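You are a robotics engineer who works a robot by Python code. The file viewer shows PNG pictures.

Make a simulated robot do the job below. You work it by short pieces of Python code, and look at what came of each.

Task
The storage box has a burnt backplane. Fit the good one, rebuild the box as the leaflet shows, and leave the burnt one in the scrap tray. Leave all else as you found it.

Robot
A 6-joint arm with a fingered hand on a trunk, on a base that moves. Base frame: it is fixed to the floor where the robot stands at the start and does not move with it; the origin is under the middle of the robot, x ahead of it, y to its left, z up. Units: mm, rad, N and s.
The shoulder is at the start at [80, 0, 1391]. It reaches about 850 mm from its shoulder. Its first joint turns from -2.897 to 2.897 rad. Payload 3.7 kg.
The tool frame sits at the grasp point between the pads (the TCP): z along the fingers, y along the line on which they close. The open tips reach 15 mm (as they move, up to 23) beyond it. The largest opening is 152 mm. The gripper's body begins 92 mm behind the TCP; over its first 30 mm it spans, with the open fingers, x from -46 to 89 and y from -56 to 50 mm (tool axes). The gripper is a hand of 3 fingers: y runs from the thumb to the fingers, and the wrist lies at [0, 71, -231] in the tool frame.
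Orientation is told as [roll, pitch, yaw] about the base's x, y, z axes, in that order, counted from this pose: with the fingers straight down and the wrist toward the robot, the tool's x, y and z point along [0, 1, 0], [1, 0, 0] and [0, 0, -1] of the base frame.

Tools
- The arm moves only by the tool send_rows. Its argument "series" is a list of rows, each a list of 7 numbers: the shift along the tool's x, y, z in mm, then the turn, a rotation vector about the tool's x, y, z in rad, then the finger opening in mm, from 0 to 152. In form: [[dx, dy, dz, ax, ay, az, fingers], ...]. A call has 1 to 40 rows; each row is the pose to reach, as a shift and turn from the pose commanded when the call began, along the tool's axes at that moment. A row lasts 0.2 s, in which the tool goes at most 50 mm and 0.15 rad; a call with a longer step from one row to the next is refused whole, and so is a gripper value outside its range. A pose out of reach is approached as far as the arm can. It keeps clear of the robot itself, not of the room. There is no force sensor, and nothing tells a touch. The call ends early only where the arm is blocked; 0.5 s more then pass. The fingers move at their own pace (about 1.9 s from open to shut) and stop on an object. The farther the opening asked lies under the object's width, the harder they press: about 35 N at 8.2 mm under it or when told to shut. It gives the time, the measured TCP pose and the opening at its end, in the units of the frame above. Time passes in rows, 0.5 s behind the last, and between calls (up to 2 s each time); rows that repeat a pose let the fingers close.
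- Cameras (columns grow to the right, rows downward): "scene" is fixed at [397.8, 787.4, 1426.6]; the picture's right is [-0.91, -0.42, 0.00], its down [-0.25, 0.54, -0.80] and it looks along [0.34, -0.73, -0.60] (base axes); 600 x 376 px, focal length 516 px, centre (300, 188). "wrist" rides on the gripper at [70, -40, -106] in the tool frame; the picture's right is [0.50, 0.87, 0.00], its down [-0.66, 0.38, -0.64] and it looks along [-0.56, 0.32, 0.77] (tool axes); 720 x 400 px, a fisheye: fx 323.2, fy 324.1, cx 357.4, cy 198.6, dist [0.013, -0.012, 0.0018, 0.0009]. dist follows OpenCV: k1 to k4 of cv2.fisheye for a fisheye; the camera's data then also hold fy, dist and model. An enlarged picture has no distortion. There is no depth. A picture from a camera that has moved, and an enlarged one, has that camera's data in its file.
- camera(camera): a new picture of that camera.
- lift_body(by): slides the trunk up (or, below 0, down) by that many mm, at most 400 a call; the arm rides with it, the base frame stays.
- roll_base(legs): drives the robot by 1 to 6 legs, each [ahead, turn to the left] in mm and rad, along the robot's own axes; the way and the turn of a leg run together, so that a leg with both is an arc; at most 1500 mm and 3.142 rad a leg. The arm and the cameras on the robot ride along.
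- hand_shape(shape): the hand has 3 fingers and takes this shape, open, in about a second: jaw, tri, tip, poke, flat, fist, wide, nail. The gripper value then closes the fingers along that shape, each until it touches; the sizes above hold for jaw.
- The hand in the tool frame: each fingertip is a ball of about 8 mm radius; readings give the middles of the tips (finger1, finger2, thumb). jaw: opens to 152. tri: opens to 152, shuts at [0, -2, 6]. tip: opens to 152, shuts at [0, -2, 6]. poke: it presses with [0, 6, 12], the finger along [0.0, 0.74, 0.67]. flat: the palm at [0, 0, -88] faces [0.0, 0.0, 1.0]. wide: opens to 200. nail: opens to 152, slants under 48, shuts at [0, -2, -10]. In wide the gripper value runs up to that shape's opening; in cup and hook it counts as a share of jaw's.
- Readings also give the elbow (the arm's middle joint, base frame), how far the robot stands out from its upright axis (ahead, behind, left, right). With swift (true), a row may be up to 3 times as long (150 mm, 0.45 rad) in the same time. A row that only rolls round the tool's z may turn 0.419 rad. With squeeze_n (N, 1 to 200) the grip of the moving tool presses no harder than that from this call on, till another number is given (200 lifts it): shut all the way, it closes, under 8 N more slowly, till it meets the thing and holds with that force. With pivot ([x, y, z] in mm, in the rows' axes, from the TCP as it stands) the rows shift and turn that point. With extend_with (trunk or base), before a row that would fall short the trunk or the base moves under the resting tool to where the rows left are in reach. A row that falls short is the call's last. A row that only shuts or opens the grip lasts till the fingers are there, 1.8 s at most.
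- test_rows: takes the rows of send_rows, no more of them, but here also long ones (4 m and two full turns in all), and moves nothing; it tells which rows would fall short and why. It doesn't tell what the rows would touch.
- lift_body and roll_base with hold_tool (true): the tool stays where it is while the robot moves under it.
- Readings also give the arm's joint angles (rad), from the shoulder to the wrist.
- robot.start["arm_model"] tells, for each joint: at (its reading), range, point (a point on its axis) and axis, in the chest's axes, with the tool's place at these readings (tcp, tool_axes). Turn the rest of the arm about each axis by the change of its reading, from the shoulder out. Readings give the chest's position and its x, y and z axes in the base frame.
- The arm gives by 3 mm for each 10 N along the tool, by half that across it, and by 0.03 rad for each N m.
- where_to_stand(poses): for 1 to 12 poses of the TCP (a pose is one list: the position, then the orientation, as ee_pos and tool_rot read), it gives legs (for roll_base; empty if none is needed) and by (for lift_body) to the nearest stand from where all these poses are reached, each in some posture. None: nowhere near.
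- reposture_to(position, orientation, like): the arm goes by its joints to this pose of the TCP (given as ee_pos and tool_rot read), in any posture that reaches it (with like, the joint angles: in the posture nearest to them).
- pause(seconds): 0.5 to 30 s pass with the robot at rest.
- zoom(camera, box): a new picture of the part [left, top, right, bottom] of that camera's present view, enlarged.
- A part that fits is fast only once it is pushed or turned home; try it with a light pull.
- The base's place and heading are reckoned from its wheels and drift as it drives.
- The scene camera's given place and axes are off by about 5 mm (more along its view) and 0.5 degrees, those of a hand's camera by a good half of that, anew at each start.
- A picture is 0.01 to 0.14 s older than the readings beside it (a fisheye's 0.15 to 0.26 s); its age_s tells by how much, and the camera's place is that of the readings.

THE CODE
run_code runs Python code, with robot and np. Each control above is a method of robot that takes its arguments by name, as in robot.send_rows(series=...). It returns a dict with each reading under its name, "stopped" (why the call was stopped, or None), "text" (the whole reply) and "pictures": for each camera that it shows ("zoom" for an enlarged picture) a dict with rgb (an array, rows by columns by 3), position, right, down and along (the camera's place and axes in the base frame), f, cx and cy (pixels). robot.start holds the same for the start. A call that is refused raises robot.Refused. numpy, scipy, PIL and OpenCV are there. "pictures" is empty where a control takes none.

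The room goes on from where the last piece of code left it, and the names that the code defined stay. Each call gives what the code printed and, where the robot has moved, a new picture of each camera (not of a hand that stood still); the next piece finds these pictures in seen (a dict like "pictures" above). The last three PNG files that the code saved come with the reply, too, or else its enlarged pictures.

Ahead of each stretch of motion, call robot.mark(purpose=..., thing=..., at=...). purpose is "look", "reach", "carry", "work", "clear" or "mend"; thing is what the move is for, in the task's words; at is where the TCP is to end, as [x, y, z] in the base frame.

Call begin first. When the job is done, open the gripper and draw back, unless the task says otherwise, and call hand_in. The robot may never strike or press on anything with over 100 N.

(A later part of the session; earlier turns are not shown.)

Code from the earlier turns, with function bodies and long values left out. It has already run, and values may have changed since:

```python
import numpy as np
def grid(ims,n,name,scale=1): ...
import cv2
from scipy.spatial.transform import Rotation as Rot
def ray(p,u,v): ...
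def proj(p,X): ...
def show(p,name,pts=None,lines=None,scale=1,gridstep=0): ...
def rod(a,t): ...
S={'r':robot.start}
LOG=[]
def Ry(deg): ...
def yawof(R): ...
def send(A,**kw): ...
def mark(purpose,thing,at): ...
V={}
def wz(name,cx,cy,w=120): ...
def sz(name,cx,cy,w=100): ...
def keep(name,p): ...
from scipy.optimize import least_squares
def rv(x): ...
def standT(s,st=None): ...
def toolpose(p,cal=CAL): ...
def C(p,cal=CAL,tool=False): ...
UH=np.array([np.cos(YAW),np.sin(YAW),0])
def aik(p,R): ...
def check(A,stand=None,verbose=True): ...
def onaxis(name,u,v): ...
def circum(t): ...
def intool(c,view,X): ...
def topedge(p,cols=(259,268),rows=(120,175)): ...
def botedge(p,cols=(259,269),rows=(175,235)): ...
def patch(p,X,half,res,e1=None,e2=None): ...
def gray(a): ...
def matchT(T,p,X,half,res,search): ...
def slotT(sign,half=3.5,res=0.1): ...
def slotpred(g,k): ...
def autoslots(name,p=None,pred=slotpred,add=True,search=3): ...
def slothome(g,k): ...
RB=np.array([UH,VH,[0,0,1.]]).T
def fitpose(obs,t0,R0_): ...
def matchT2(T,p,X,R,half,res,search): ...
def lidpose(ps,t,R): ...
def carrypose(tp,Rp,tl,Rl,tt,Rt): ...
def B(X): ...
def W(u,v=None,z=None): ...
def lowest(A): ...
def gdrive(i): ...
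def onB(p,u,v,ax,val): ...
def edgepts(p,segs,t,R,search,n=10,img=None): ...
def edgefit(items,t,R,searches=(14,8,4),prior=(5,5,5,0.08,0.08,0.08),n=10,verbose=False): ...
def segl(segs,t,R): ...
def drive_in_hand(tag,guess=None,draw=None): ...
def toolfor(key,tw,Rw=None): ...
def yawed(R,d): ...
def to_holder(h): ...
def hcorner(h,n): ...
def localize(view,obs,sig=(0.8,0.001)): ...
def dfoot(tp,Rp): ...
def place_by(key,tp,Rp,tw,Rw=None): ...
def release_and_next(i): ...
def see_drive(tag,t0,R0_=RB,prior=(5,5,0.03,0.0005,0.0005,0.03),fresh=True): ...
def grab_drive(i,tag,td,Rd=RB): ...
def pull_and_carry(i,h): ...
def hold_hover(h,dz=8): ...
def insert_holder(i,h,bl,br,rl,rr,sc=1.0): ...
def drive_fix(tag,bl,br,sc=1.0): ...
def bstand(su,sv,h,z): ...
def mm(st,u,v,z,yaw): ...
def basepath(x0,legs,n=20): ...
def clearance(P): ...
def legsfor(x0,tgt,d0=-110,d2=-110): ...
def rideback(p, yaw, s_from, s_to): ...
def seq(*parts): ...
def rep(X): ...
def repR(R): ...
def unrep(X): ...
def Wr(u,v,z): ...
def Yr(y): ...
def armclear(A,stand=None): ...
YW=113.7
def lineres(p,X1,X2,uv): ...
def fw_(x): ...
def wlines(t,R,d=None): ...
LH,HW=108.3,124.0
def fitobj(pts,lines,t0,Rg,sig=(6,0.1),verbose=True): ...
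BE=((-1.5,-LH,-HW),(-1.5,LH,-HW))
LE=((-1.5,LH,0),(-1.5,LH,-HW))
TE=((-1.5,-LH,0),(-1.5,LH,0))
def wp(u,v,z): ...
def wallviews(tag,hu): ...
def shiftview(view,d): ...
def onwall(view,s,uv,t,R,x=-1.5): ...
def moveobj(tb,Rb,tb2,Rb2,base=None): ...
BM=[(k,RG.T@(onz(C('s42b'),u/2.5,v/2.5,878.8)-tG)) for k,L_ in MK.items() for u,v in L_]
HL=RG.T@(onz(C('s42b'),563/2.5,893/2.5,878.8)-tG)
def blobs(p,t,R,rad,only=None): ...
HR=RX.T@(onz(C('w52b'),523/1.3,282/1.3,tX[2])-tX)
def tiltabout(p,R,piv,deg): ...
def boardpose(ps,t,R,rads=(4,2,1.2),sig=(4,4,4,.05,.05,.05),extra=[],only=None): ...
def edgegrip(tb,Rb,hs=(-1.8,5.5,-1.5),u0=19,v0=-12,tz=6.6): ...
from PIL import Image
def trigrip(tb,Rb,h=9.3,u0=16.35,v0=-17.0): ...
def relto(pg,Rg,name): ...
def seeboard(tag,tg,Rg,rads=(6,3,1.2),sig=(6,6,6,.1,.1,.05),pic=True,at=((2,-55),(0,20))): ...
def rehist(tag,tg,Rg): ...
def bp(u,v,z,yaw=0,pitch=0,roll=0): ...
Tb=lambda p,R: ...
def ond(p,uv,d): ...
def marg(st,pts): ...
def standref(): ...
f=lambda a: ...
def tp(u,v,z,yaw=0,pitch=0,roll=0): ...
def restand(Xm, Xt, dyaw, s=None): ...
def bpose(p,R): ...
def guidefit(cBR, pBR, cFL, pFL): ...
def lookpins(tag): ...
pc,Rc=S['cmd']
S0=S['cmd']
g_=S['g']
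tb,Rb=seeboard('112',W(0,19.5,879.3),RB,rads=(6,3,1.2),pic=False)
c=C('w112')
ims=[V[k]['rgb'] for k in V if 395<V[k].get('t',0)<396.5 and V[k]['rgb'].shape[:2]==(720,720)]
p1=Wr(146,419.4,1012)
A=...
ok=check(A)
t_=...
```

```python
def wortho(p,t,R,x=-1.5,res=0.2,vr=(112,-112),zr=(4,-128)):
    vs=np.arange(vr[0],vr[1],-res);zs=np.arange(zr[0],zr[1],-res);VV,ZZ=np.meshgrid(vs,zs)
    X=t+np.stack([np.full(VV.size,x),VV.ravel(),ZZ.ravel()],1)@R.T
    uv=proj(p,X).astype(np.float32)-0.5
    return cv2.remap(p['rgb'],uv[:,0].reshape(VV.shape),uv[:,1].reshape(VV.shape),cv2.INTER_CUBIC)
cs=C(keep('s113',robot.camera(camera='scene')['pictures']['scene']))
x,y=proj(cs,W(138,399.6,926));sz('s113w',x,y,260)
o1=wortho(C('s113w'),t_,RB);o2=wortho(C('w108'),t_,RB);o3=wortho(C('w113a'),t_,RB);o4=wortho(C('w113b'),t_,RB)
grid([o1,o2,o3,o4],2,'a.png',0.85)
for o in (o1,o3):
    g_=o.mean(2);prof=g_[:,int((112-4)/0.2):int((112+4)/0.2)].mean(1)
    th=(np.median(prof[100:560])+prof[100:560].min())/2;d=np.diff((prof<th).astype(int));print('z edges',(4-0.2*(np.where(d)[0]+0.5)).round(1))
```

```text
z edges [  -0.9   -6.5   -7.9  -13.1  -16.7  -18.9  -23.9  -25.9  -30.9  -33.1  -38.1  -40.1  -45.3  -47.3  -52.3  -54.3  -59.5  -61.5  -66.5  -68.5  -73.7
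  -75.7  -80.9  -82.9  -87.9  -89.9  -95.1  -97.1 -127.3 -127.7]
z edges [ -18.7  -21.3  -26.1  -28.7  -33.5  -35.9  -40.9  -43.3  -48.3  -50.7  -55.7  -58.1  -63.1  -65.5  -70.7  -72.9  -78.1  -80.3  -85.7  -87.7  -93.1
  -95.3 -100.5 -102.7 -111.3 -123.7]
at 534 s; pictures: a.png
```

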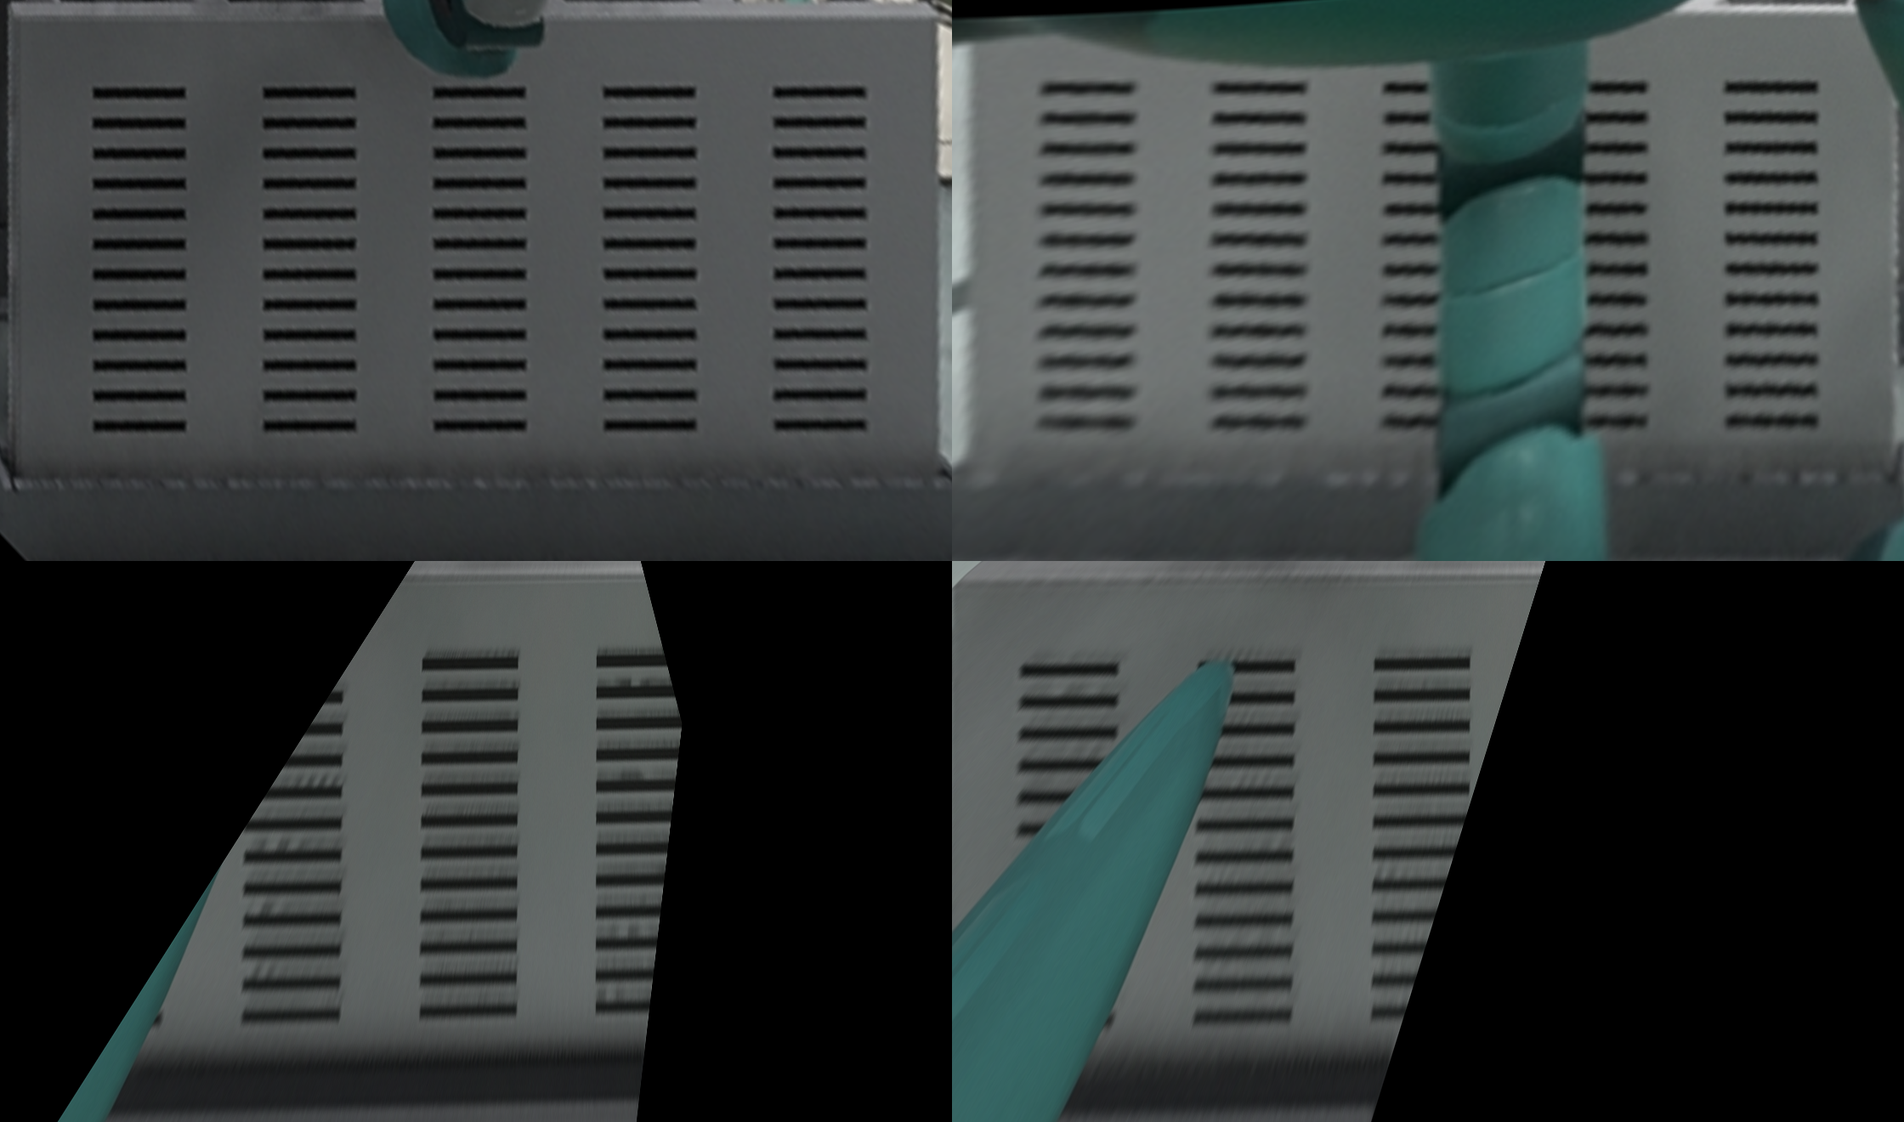

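```python
VZ0,VP=-17.5,7.11
def vents(p,t,R,x=-1.5,res=0.25):
    vr,zr=(118,-118),(15,-140)
    o=wortho(p,t,R,x,res,vr,zr).astype(np.float32);g=o.mean(2)
    teal=(o[...,1]-o[...,0]>0.22*(g+12));valid=(g>2)&~teal
    valid=cv2.erode(cv2.morphologyEx(valid.astype(np.uint8),cv2.MORPH_CLOSE,np.ones((5,5),np.uint8)),np.ones((5,5),np.uint8))>0
    bg=cv2.morphologyEx(cv2.GaussianBlur(g,(0,0),1.5),cv2.MORPH_CLOSE,np.ones((29,1),np.uint8));dk=1-g/(bg+1e-3)
    n,lab,st,ce=cv2.connectedComponentsWithStats((dk>0.36).astype(np.uint8));cols={}
    for i in range(1,n):
        x0,y0,w,h,a=st[i]
        if not(17<w*res<27 and a*res*res/(w*res)<4.5 and a*res*res>18 and h*res<8): continue
        if x0<5 or not valid[y0:y0+h,x0-4:x0+w+4][lab[y0:y0+h,x0-4:x0+w+4]==i].all() or valid[y0:y0+h,x0-4:x0+w+4].mean()<0.97: continue
        v,z=vr[0]-ce[i][0]*res,zr[0]-ce[i][1]*res;cols.setdefault(int(round(v/40)),[]).append((v,z))
    out=[]
    def blank(v,z):
        i,j=int((zr[0]-z)/res),int((vr[0]-v)/res);sl=(slice(max(i-10,0),i+10),slice(j-24,j+24))
        return valid[sl].size>0 and valid[sl].all() and (dk[sl]>0.3).mean()<0.03
    for c_,L in cols.items():
        L.sort(key=lambda a:-a[1])
        if len(L)<2 or abs(c_)>2: continue
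        zs=np.array([a[1] for a in L]);pt=np.min(-np.diff(zs));idx=np.r_[0,np.cumsum(np.round(-np.diff(zs)/np.clip(np.median(-np.diff(zs)),5,9.5)))].astype(int)
        if idx[-1]==11 or blank(L[0][0],zs[0]+pt): pass
        elif blank(L[-1][0],zs[-1]-pt*0.9): idx+=11-idx[-1]
        else: continue
        if idx.min()<0 or idx.max()>11: continue
        for (v,z),i in zip(L,idx): out.append((np.array([x,40.*c_,VZ0-VP*i]),proj(p,t+R@np.array([x,v,z]))))
    return out
def wallpose(ps,t,R,x=-1.5,it=3,verbose=True):
    for k in range(it):
        ob_=[(p,m,uv) for p in ps for m,uv in vents(p,t,R,x)];t0,Rg=t.copy(),R.copy()
        if len(ob_)<6: print('few vents',len(ob_));return t,R
        def f(y):
            tt,RR=t0+y[:3],rv(y[3:])@Rg
            return np.concatenate([(proj(p,tt+RR@m)-uv)*((tt+RR@m-p['position'])@p['along'])/p['f']/0.15 for p,m,uv in ob_]+[y/np.array([8,8,8,.1,.1,.1])])
        s=least_squares(f,np.zeros(6),x_scale=[1,1,1,.01,.01,.01],loss='soft_l1');t,R=t0+s.x[:3],rv(s.x[3:])@Rg
    if verbose: print('wall',B(t).round(1),np.degrees(Rot.from_matrix(RB.T@R).as_rotvec()).round(2),'n',len(ob_),'cols',sorted({int(m[1]) for p,m,uv in ob_}),'rms %.2f'%(0.15*np.sqrt(np.mean(s.fun[:-6]**2))),'feet L',B(t+R@[0,LH,-HW]).round(1),'R',B(t+R@[0,-LH,-HW]).round(1))
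    return t,R
wz('w113c',330,40,140)
tw,Rw=wallpose([C('w113a'),C('w113b'),C('w113c')],t_,RB)
wallpose([C('w113a')],t_,RB);wallpose([C('w113b')],t_,RB);wallpose([C('s113w')],t_,RB);wallpose([C('w108')],t_,RB)
t,R=toolpose(V['w113a']);print(B(t),Rw.T@(t-tw),[(Rw.T@(t+R@np.array(f)-tw)).round(1).tolist() for f in S['r']['fingertips']])
# earlier, in the box and in hand
for ns,tt in [(['w52','w52b','w52R','w52L'],W(-52.6,19.3,996)),(['w53'],W(-52.6,19.3,996)),(['w54','w54a','w54b'],W(-51,19.3,1076))]:
    a_,b_=wallpose([C(n) for n in ns],tt,RB);t,R=toolpose(V[ns[0]]);print(ns,'tcp rel',(b_.T@(t-a_)).round(1),np.degrees(Rot.from_matrix(b_.T@R@Ry(YW).T@RB).as_rotvec()).round(2))
```

```text
wall [138.9 399.9 988.8] [0.09 0.18 0.24] n 55 cols [-40, 0, 40, 80] rms 0.05 feet L [138.  508.4 864.9] R [138.9 291.8 864.6]
wall [138.9 400.  988.6] [0.11 0.19 0.23] n 18 cols [0, 40] rms 0.03 feet L [138.1 508.5 864.8] R [138.9 291.9 864.4]
wall [138.9 400.  988.6] [0.07 0.2  0.23] n 15 cols [0, 40, 80] rms 0.04 feet L [138.  508.5 864.7] R [138.9 291.9 864.4]
wall [139.3 399.1 988. ] [-0.12  0.03 -0.04] n 60 cols [-80, -40, 0, 40, 80] rms 0.04 feet L [139.3 507.1 863.7] R [139.1 290.5 864.2]
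wall [139.1 398.8 989.2] [-0.02  0.17  0.16] n 36 cols [-80, 40, 80] rms 0.05 feet L [138.4 507.  865.1] R [139.  290.5 865.2]
[ 144.82  422.31 1013.49] [ 5.97 22.41 24.7 ] [[-17.6, 23.4, 18.7], [16.7, 42.6, 18.7], [17.0, 2.5, 19.1]]
wall [-53.7  18.9 997.1] [ 0.06  1.03 -0.06] n 41 cols [-80, -40, 0, 40, 80] rms 0.06 feet L [-55.8 127.4 873.2] R [-56.  -89.2 873. ]
['w52', 'w52b', 'w52R', 'w52L'] tcp rel [ 7.2 21.1 20.6] [ 0.01 -0.92 -0.04]
wall [-51.8  20.3 995.5] [-0.11  1.11 -0.01] n 12 cols [0] rms 0.05 feet L [-54.2 128.3 871.3] R [-54.2 -88.3 871.7]
['w53'] tcp rel [  7.6  20.7 -17.9] [ 0.06 -1.02 -0.03]
wall [ -51.5   17.8 1077. ] [ 2.41  0.98 -1.74] n 24 cols [-40, 0] rms 0.05 feet L [-50.2 131.2 957.6] R [-56.9 -85.1 948.6]
['w54', 'w54a', 'w54b'] tcp rel [  7.   21.5 -19.6] [-2.43 -1.02  1.68]
at 534 s; pictures: 869_zoom.png
```

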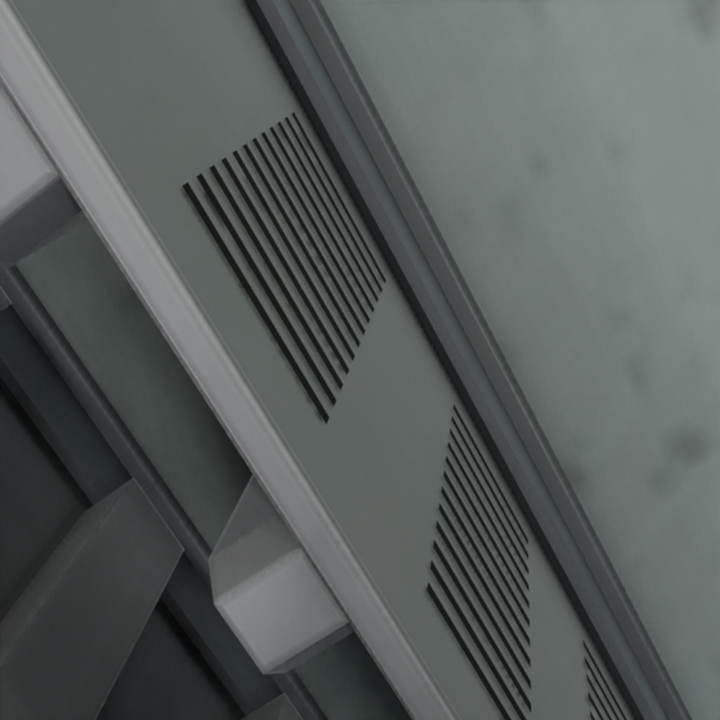

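```python
def seewall(tag,tg,Rg,x=-1.5,pts=((-40,-55),(10,-50)),w=150):
    c=C(keep('w'+tag,robot.camera(camera='wrist')['pictures']['wrist']));ps=[]
    for n,(v,z) in zip('abc',pts):
        px,py=proj(c,tg+Rg@np.array([x,v,z]));wz('w'+tag+n,px,py,w);ps.append(C('w'+tag+n))
    a_,b_=wallpose(ps,tg,Rg,x);t,R=toolpose(V['w'+tag])
    print('tcp',B(t).round(1),'rel',(b_.T@(t-a_)).round(1),np.degrees(Rot.from_matrix(b_.T@R@Ry(YW).T@RB).as_rotvec()).round(2))
    return a_,b_
pg,Rg=tw+Rw@np.array([6.6,20,-18]),Rw@RB.T@Ry(YW)
p1,R1=relto(pg,Rg,'w113a');pc=S['cmd'][0]
print((p1-pc).round(1))
mark('reach','front wall',p1)
A=seq(('p',[(np.r_[p1[:2],pc[2]-9],R1),(p1,R1)],dict(v=16,blend=0.4)))+[(p1,R1,22),(p1,R1,14),(p1,R1,8),(p1,R1,8),(p1+[0,0,0.2],R1,8)]
check(A);send(A,squeeze_n=30);print(S['r']['fingertips'])
tw,Rw=seewall('114',tw,Rw,w=190)
```

```text
[  0.3  -2.4 -42.7]
rows 9 min margin 0.43 at 0 max joint step 0.06
t 536.6  pos [833.  436.2 970.7] yaw 114.4 err [0.6 2.1 1.2] [-0.4 -0.1 -0. ] gap 23.4 trunk 1472.3
[[10.4, 5.4, 2.7], [-11.5, 7.2, 2.7], [-0.1, -13.8, 3.5]]
wall [142.7 398.6 989.8] [0.32 1.46 0.1 ] n 33 cols [-40, 0] rms 0.03 feet L [139.3 507.6 866.5] R [139.7 291.  865.3]
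tcp [146.8 419.  970.3] rel [  4.6  20.3 -19.5] [-0.12 -1.48  0.24]
at 537 s; pictures: scene, wrist, 872_zoom.png, 873_zoom.png
```

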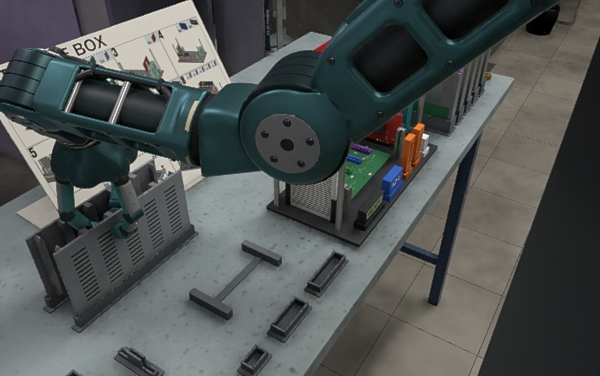

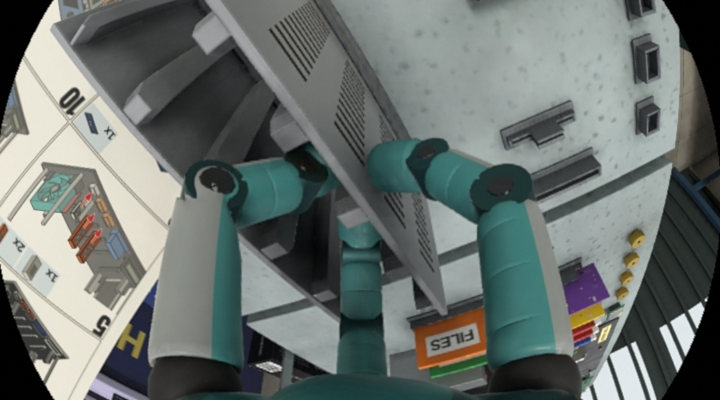

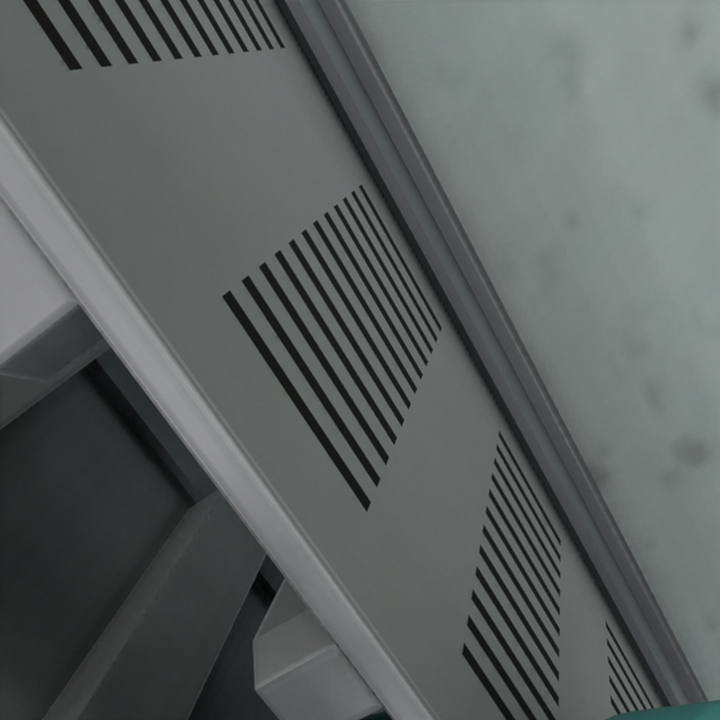

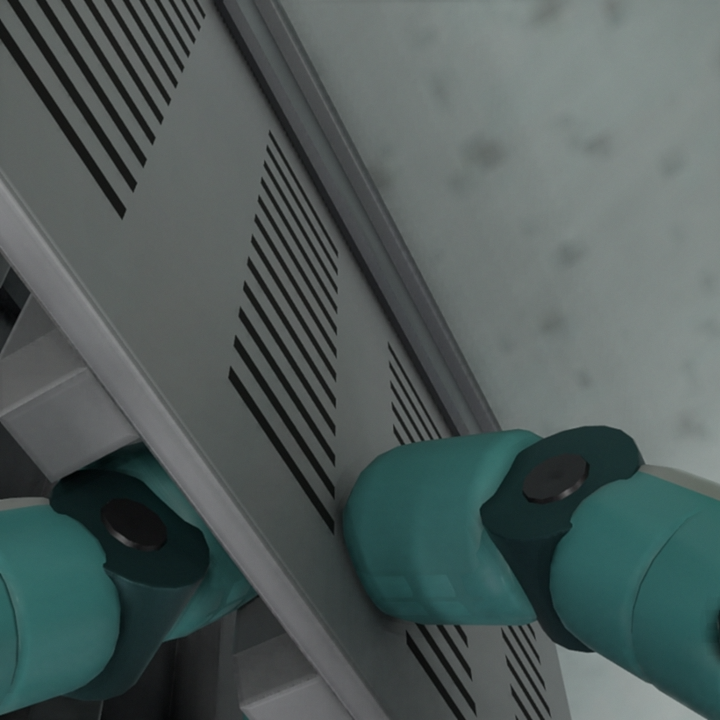

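```python
pc,Rc=S['cmd'];fu=repR(np.eye(3))@UH
mark('carry','front wall',pc+[0,0,45])
A=[(pc+[0,0,z]-k*fu,Rc,8) for z,k in ((3,1.5),(9,2.2),(18,2.5),(29,2.5),(39,2.5),(44.7,2.5),(45,2.5))]
send(A);print(S['r']['fingertips'])
tw,Rw=seewall('115',tw+[0,0,44]-2.5*UH,Rw,w=190)
```

```text
t 538.4  pos [ 828.8  436.9 1015.9] yaw 114.5 err [-1.1  2.5  1.4] [-0.3 -0.2  0.1] gap 23.3 trunk 1472.3
[[9.1, 4.9, 1.8], [-11.1, 6.4, 2.4], [0.3, -12.6, 3.2]]
wall [ 139.7  398.4 1034.9] [2.48 1.78 0.74] n 33 cols [-40, 0] rms 0.02 feet L [134.5 511.9 915.7] R [137.2 295.5 906.3]
tcp [ 143.   419.7 1015.7] rel [  4.2  20.5 -19.9] [-2.2  -1.89 -0.3 ]
at 538 s; pictures: scene, wrist, 877_zoom.png, 878_zoom.png
```

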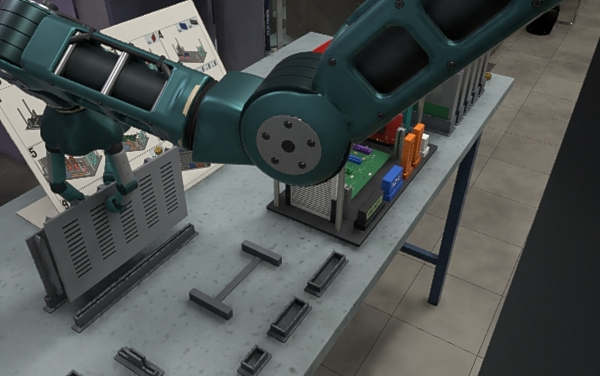

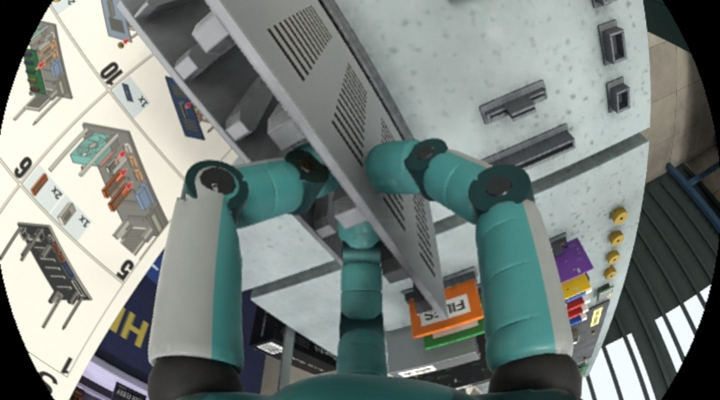

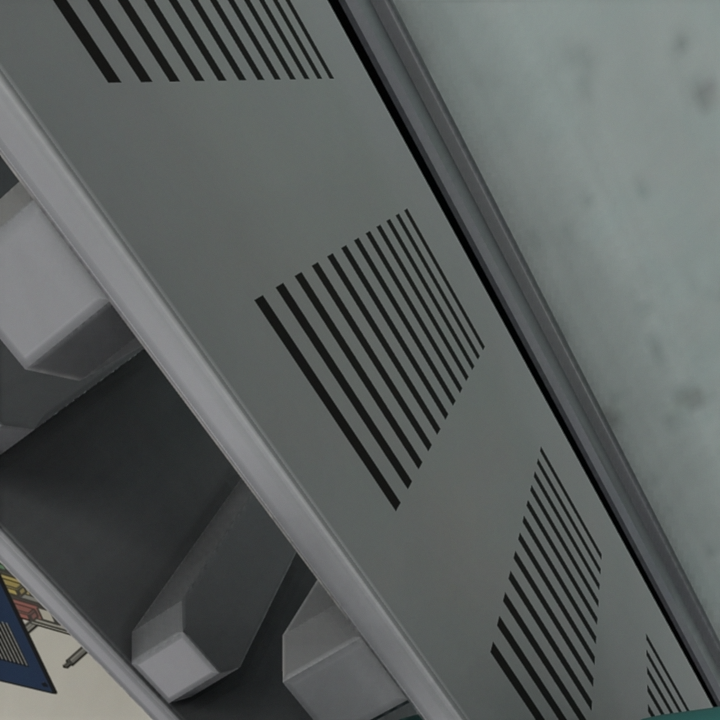

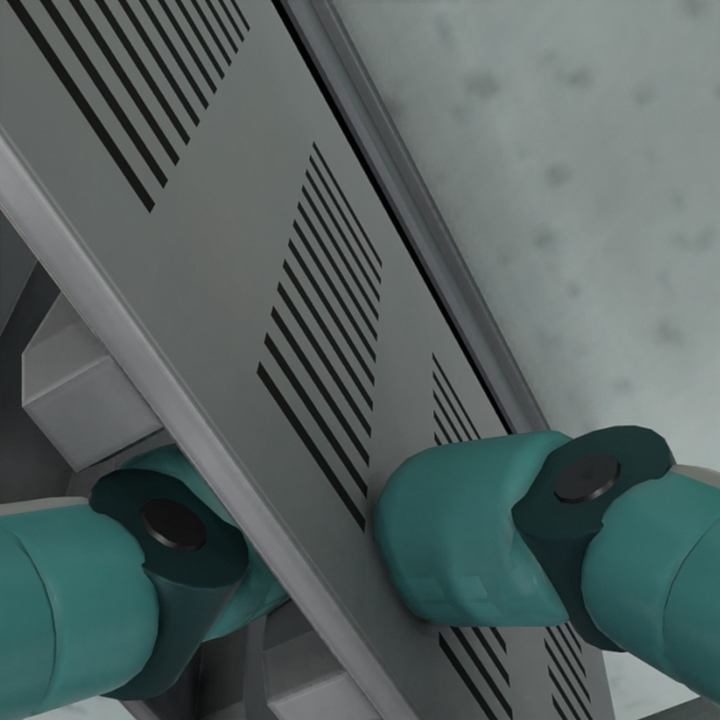

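```python
names=['s42w1','s42w2','s42t','s42b','s52','s53','s54','s54R','s54T']
grid([np.array(Image.fromarray(V[n]['rgb']).resize((600,376))) for n in names],3,'a.png')
grid([V[n] for n in ['w52','w52b','w52g','w52R','w52L','w52P']],3,'b.png',0.85)
for n in ['s42w1','s42w2','s42t','s42b','s52','s53']:
    print(n);wallpose([C(n)],W(-52.6,19.3,996),RB)
```

```text
s42w1
few vents 0
s42w2
few vents 0
s42t
few vents 0
s42b
few vents 0
s52
wall [-21.3 -52.8 966.7] [ 7.45  5.88 -1.87] n 17 cols [-80, 40, 80] rms 7.72 feet L [-29.4  70.8 858.2] R [ -37.9 -143.9  830.5]
s53
wall [-43.6   4.7 986.2] [0.14 3.47 1.39] n 30 cols [-80, -40, 0, 40, 80] rms 12.42 feet L [-53.7 113.2 862.8] R [ -48.5 -103.3  862.1]
at 538 s; pictures: a.png, b.png
```

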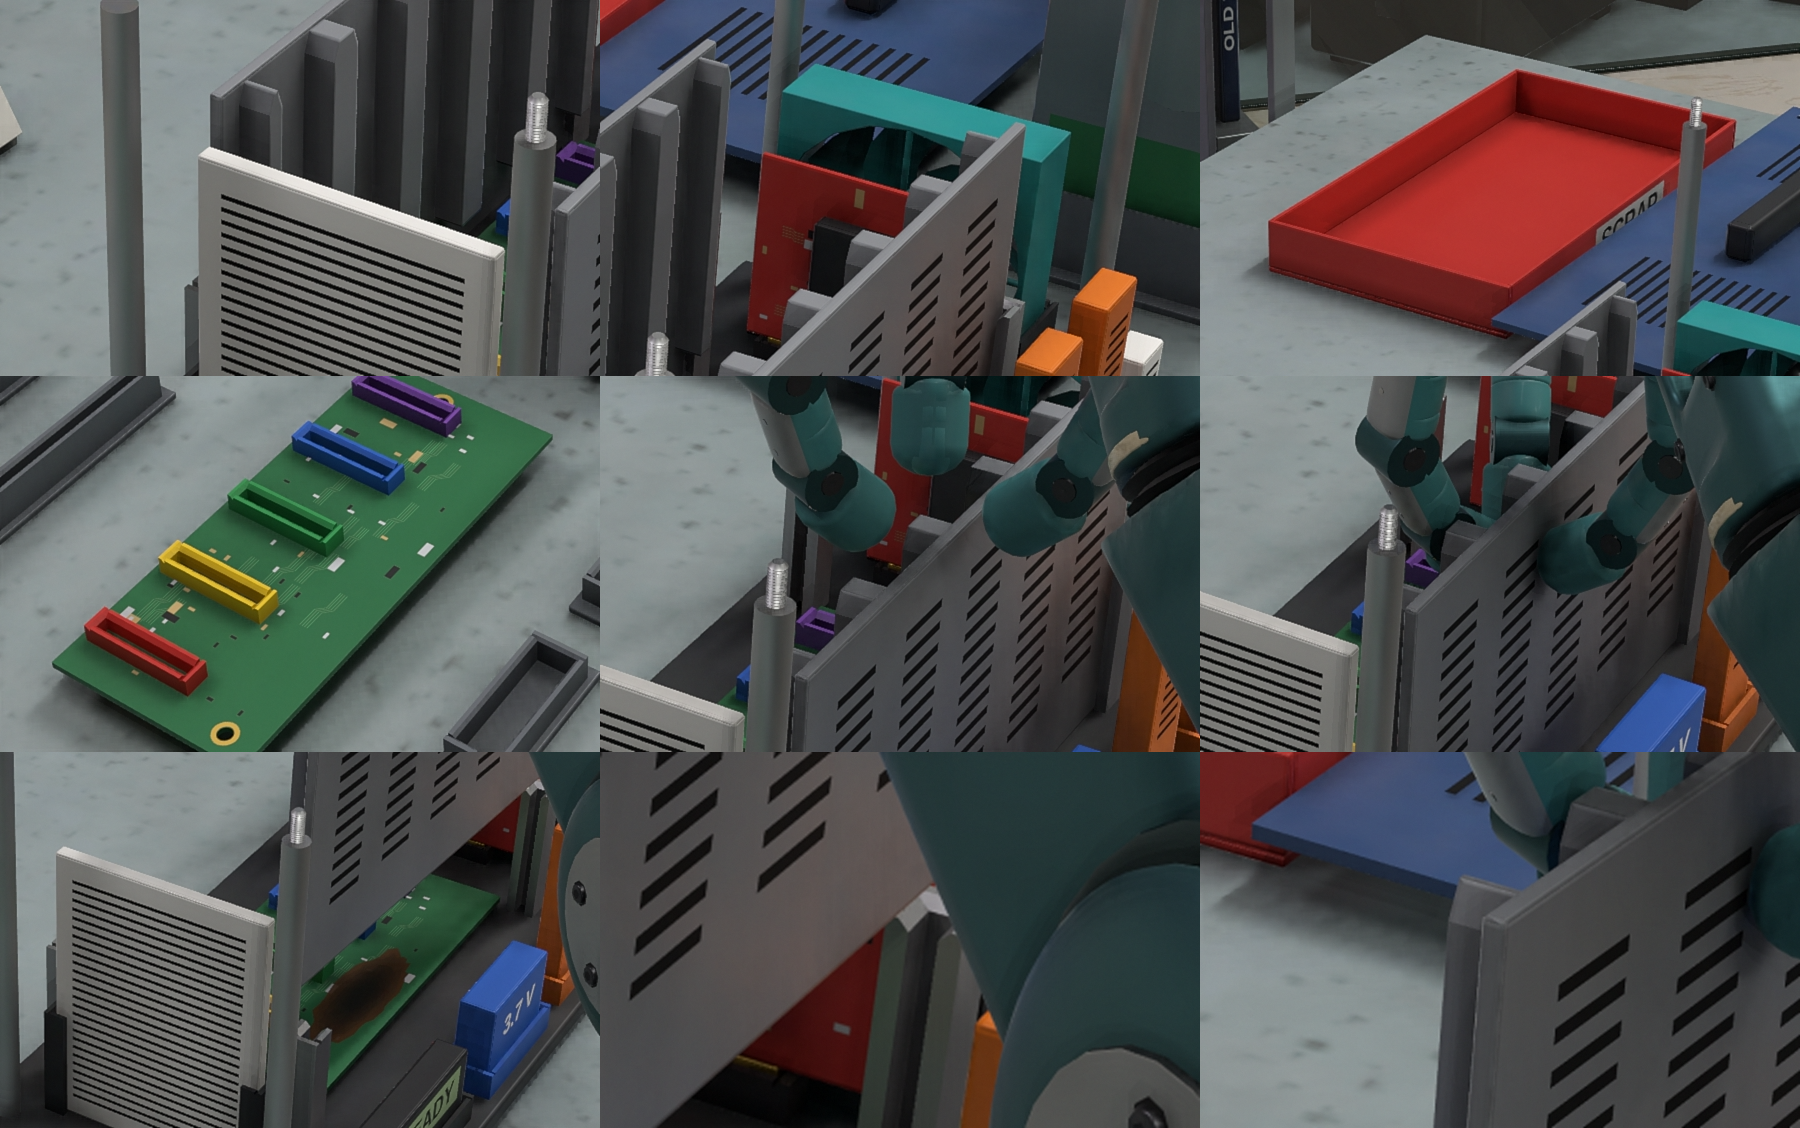

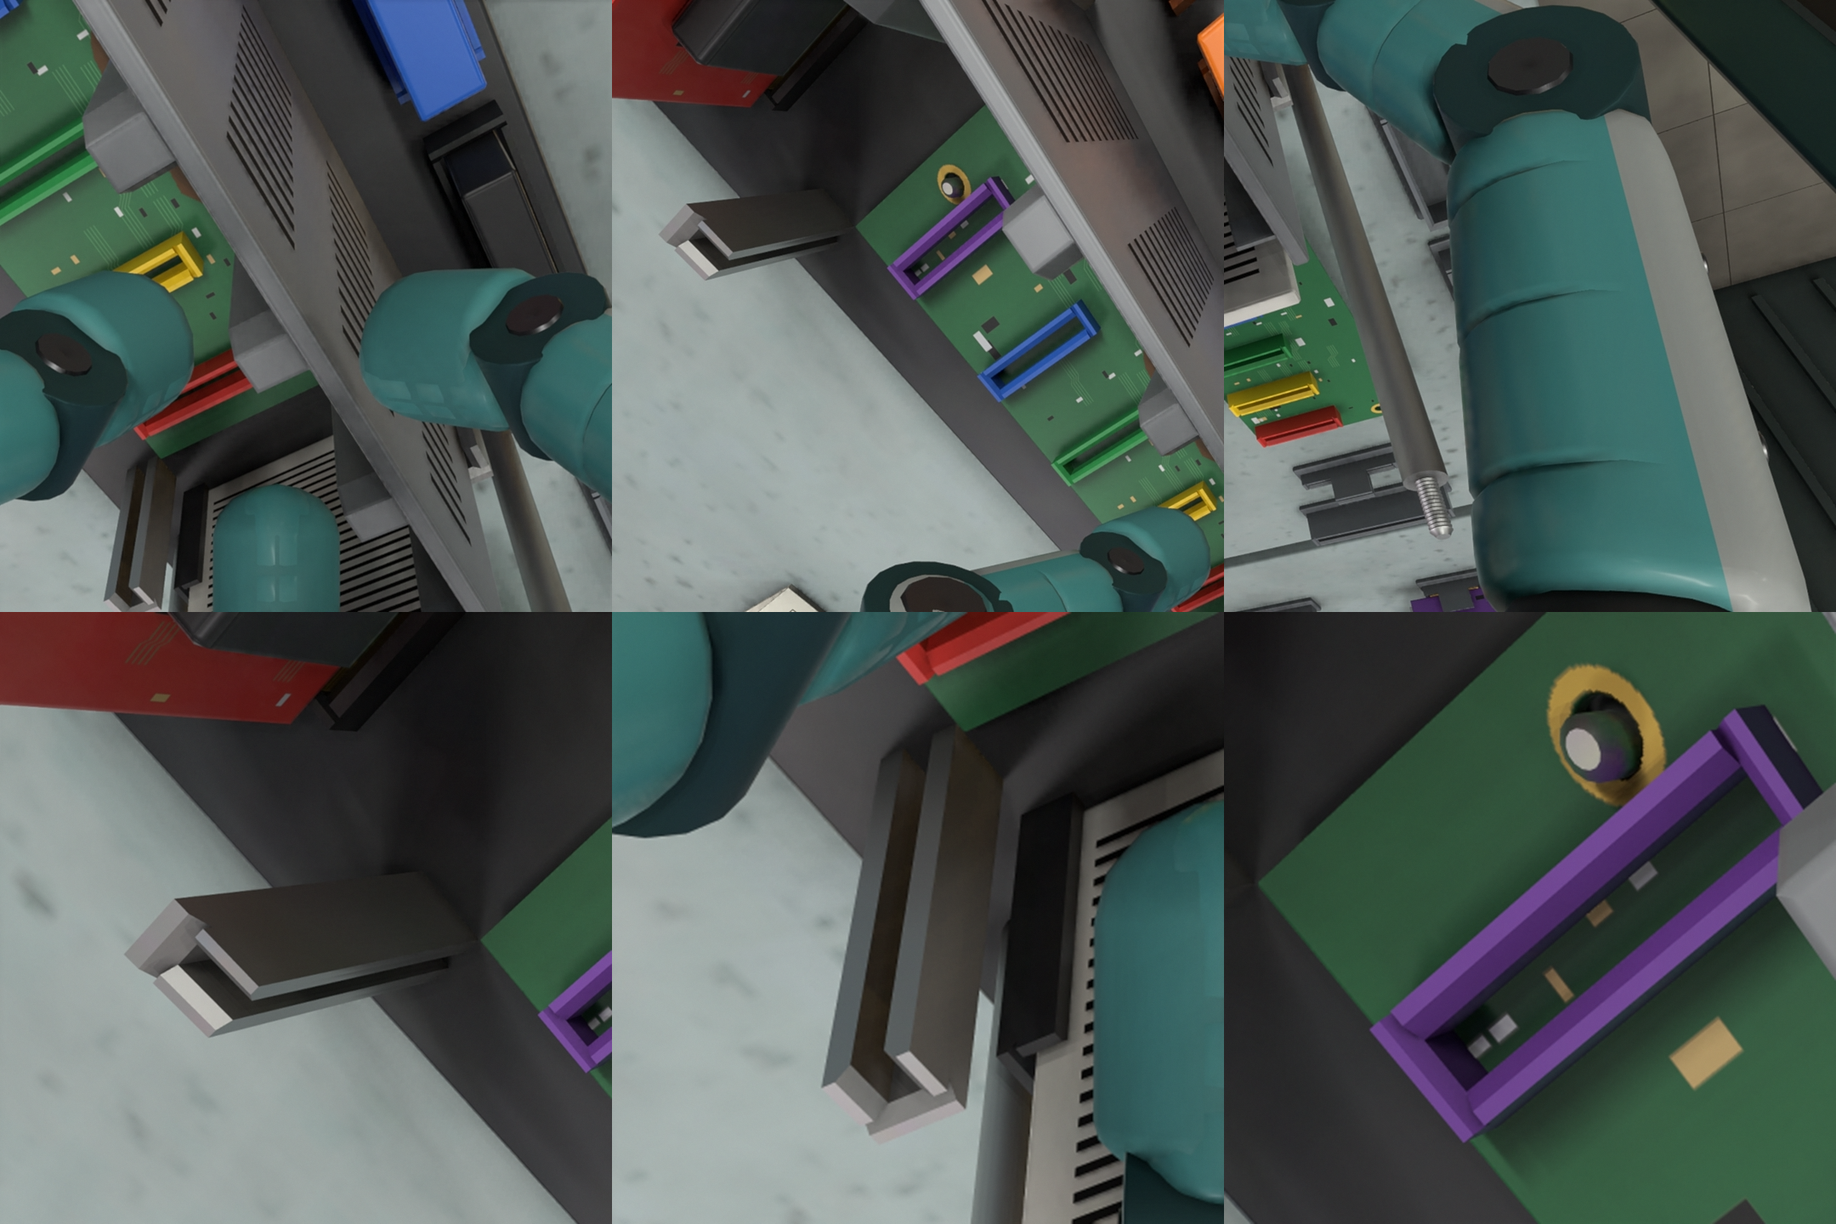

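```python
b52=boardpose([C('w52'),C('w52b'),C('w52P')],W(-0.4,18.4,879.3),RB,rads=(6,3,1.2))
a52=wallpose([C(n) for n in ['w52','w52b']],W(-52.6,19.3,996),RB)
inb=lambda X,b:(b[1].T@(X-b[0]))
print('feet',inb(a52[0]+a52[1]@[0,LH,-HW],b52).round(1),inb(a52[0]+a52[1]@[0,-LH,-HW],b52).round(1),'at guide top',inb(a52[0]+a52[1]@[0,LH,-61],b52).round(1),inb(a52[0]+a52[1]@[0,-LH,-61],b52).round(1))
k2=1/0.85
def onbz(c,uv,b,z):
    o,d=ray(c,*uv);o,d=b[1].T@(o-b[0]),b[1].T@d;return o+d*(z-o[2])/d[2]
for z in (56,57.5,59):
    print(z,'BR',[onbz(C('w52R'),(x*k2,(y-612)*k2),b52,z)[:2].round(1).tolist() for x,y in [(262,985),(212,1036),(177,899),(124,953)]],'BL',[onbz(C('w52L'),((x-612)*k2,(y-612)*k2),b52,z)[:2].round(1).tolist() for x,y in [(908,1051),(822,1086),(966,1106),(877,1143)]])
print('BR foot',[onbz(C('w52R'),(x*k2,(y-612)*k2),b52,-8.6)[:2].round(1).tolist() for x,y in [(418,873),(450,958),(450,966)]],'BL foot',[onbz(C('w52L'),((x-612)*k2,(y-612)*k2),b52,-8.6)[:2].round(1).tolist() for x,y in [(882,757),(900,749),(933,735),(953,726)]])
base0=(S['cmd'][0].copy(),S['cmd'][1].copy());tbb,Rbb=tw.copy(),Rw.copy()
w=[bp(132,392,1070,0,1,1),bp(122,330,1080,0,0.5,0),bp(120,120,1080,0,0.3,0),bp(112,25,1080,0,0.3,0),bp(60,19.5,1080,0,0.3,0),bp(-53.5,19.5,1079,0,0.3,0),bp(-53.5,19.5,1070,0,0.3,0)]
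A=seq(('p',w,dict(v=30,w=0.05,blend=0.8)))
A+=[(A[-1][0]+[0,0,-0.3],A[-1][1],8)]
ok=check(A);print(armclear(A))
for p,R,g in A:
    t_,R_=bpose(p,R);print([B(t_+R_@np.array([0,s_*LH,-HW])).round().tolist() for s_ in (1,-1)])
```

```text
board [ -1.5  18.1 879.5] [-0.17  0.15 -0.4 ] n 25 rms mm 0.06
wall [-53.7  18.9 997.1] [ 0.06  1.03 -0.06] n 41 cols [-80, -40, 0, 40, 80] rms 0.06 feet L [-55.8 127.4 873.2] R [-56.  -89.2 873. ]
feet [-55.  108.9  -6.1] [ -53.7 -107.7   -6.9] at guide top [-54.  108.7  56.9] [ -52.7 -107.9   56.1]
56 BR [[47.1, -100.5], [59.9, -100.4], [47.4, -112.4], [60.5, -112.6]] BL [[46.9, 103.0], [59.5, 102.9], [46.3, 114.5], [59.7, 114.7]]
57.5 BR [[46.0, -100.1], [58.8, -100.0], [46.4, -111.9], [59.4, -112.1]] BL [[45.9, 101.8], [58.3, 101.7], [45.3, 113.2], [58.6, 113.4]]
59 BR [[45.0, -99.7], [57.6, -99.6], [45.3, -111.4], [58.2, -111.6]] BL [[44.8, 100.5], [57.2, 100.4], [44.2, 111.9], [57.4, 112.1]]
BR foot [[49.6, -113.1], [56.1, -101.7], [57.2, -100.9]] BL foot [[60.3, 104.0], [57.2, 104.1], [51.7, 104.3], [48.3, 104.3]]
rows 23 min margin 0.13 at 20 max joint step 0.12
(188, 16, (-60.5, 161.6, 1050), [-192.0, 240.0, 1194.0])
[[133.0, 509.0, 927.0], [135.0, 292.0, 920.0]]
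[[130.0, 497.0, 943.0], [130.0, 280.0, 939.0]]
[[126.0, 473.0, 952.0], [126.0, 256.0, 950.0]]
[[122.0, 444.0, 955.0], [122.0, 227.0, 954.0]]
[[121.0, 415.0, 956.0], [121.0, 199.0, 956.0]]
[[121.0, 387.0, 956.0], [121.0, 170.0, 956.0]]
[[120.0, 358.0, 956.0], [120.0, 142.0, 956.0]]
[[120.0, 330.0, 956.0], [120.0, 113.0, 956.0]]
[[120.0, 301.0, 956.0], [120.0, 85.0, 956.0]]
[[120.0, 273.0, 956.0], [120.0, 56.0, 956.0]]
[[119.0, 244.0, 956.0], [119.0, 27.0, 956.0]]
[[118.0, 215.0, 956.0], [118.0, -1.0, 956.0]]
[[116.0, 187.0, 956.0], [116.0, -30.0, 956.0]]
[[113.0, 158.0, 956.0], [113.0, -58.0, 956.0]]
[[103.0, 138.0, 956.0], [103.0, -79.0, 956.0]]
[[80.0, 130.0, 956.0], [80.0, -87.0, 956.0]]
[[51.0, 128.0, 956.0], [51.0, -88.0, 956.0]]
[[23.0, 128.0, 956.0], [23.0, -89.0, 956.0]]
[[-6.0, 128.0, 955.0], [-6.0, -89.0, 955.0]]
[[-34.0, 128.0, 955.0], [-34.0, -89.0, 955.0]]
[[-52.0, 128.0, 952.0], [-52.0, -89.0, 952.0]]
[[-54.0, 128.0, 946.0], [-54.0, -89.0, 946.0]]
[[-54.0, 128.0, 946.0], [-54.0, -89.0, 946.0]]
at 538 s; pictures: none, as the robot has not moved
```

```python
mark('carry','front wall',A[-1][0]-[0,0,74])
send(A)
def wallvsboard(tag,tg,Rg,x=-1.5,bv=(-50,20),pts=((-40,-55),(10,-50)),w=190):
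    a=seewall(tag,tg,Rg,x,pts,w);c=C('w'+tag);ps=[]
    for n,v in zip('pq',bv):
        px,py=proj(c,TB[0]+TB[1]@np.array([20,v,0]));wz('w'+tag+n,px,py,110);ps.append(C('w'+tag+n))
    b=boardpose(ps,TB[0],TB[1],rads=(4,2,1.2),sig=(3,3,2,.004,.004,.005))
    print('feet in board frame L',inb(a[0]+a[1]@[0,LH,-HW],b).round(1),'R',inb(a[0]+a[1]@[0,-LH,-HW],b).round(1))
    grid([show(p,None,[b[0]+b[1]@m for k_,m in BM]) for p in ps],2,'a.png',1.0)
    return a,b
TB=(W(-0.3,20,879.3),RB@rod([0,0,1],np.radians(0.07)))
(tw,Rw),bb=wallvsboard('116',*bpose(*A[-1][:2]))
def guideviews(tag,u):
    cs=C('s113');ims=[]
    for n,v in (('L',124),('R',-85)):
        sz('s'+tag+n,*proj(cs,W(u,v,940)),50);ims.append(V['s'+tag+n]['rgb'])
    grid(ims,2,'b.png',1.5)
guideviews('116',-53.3)
```

```text
t 543.5  pos [ 597.6   80.1 1051. ] yaw 113.7 err [-2.   3.9  2.3] [-0.2  0.1 -0. ] gap 23.5 trunk 1472.3
wall [ -54.3   20.8 1071.3] [-0.8   0.78  0.08] n 33 cols [-40, 0] rms 0.03 feet L [-56.1 127.3 945.8] R [-55.8 -89.3 948.9]
tcp [ -50.8   40.8 1051. ] rel [  3.7  20.4 -19.9] [-1.41 -2.11 -0.52]
numpy/_core/fromnumeric.py:3860: RuntimeWarning: Mean of empty slice.
  return _methods._mean(a, axis=axis, dtype=dtype,
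numpy/_core/_methods.py:144: RuntimeWarning: invalid value encountered in scalar divide
  ret = ret.dtype.type(ret / rcount)
board [ -0.3  20.  879.3] [0.   0.   0.07] n 0 rms mm nan
feet in board frame L [-55.7 107.4  66.5] R [ -55.6 -109.2   69.6]
at 543 s; pictures: scene, wrist, a.png, b.png
```

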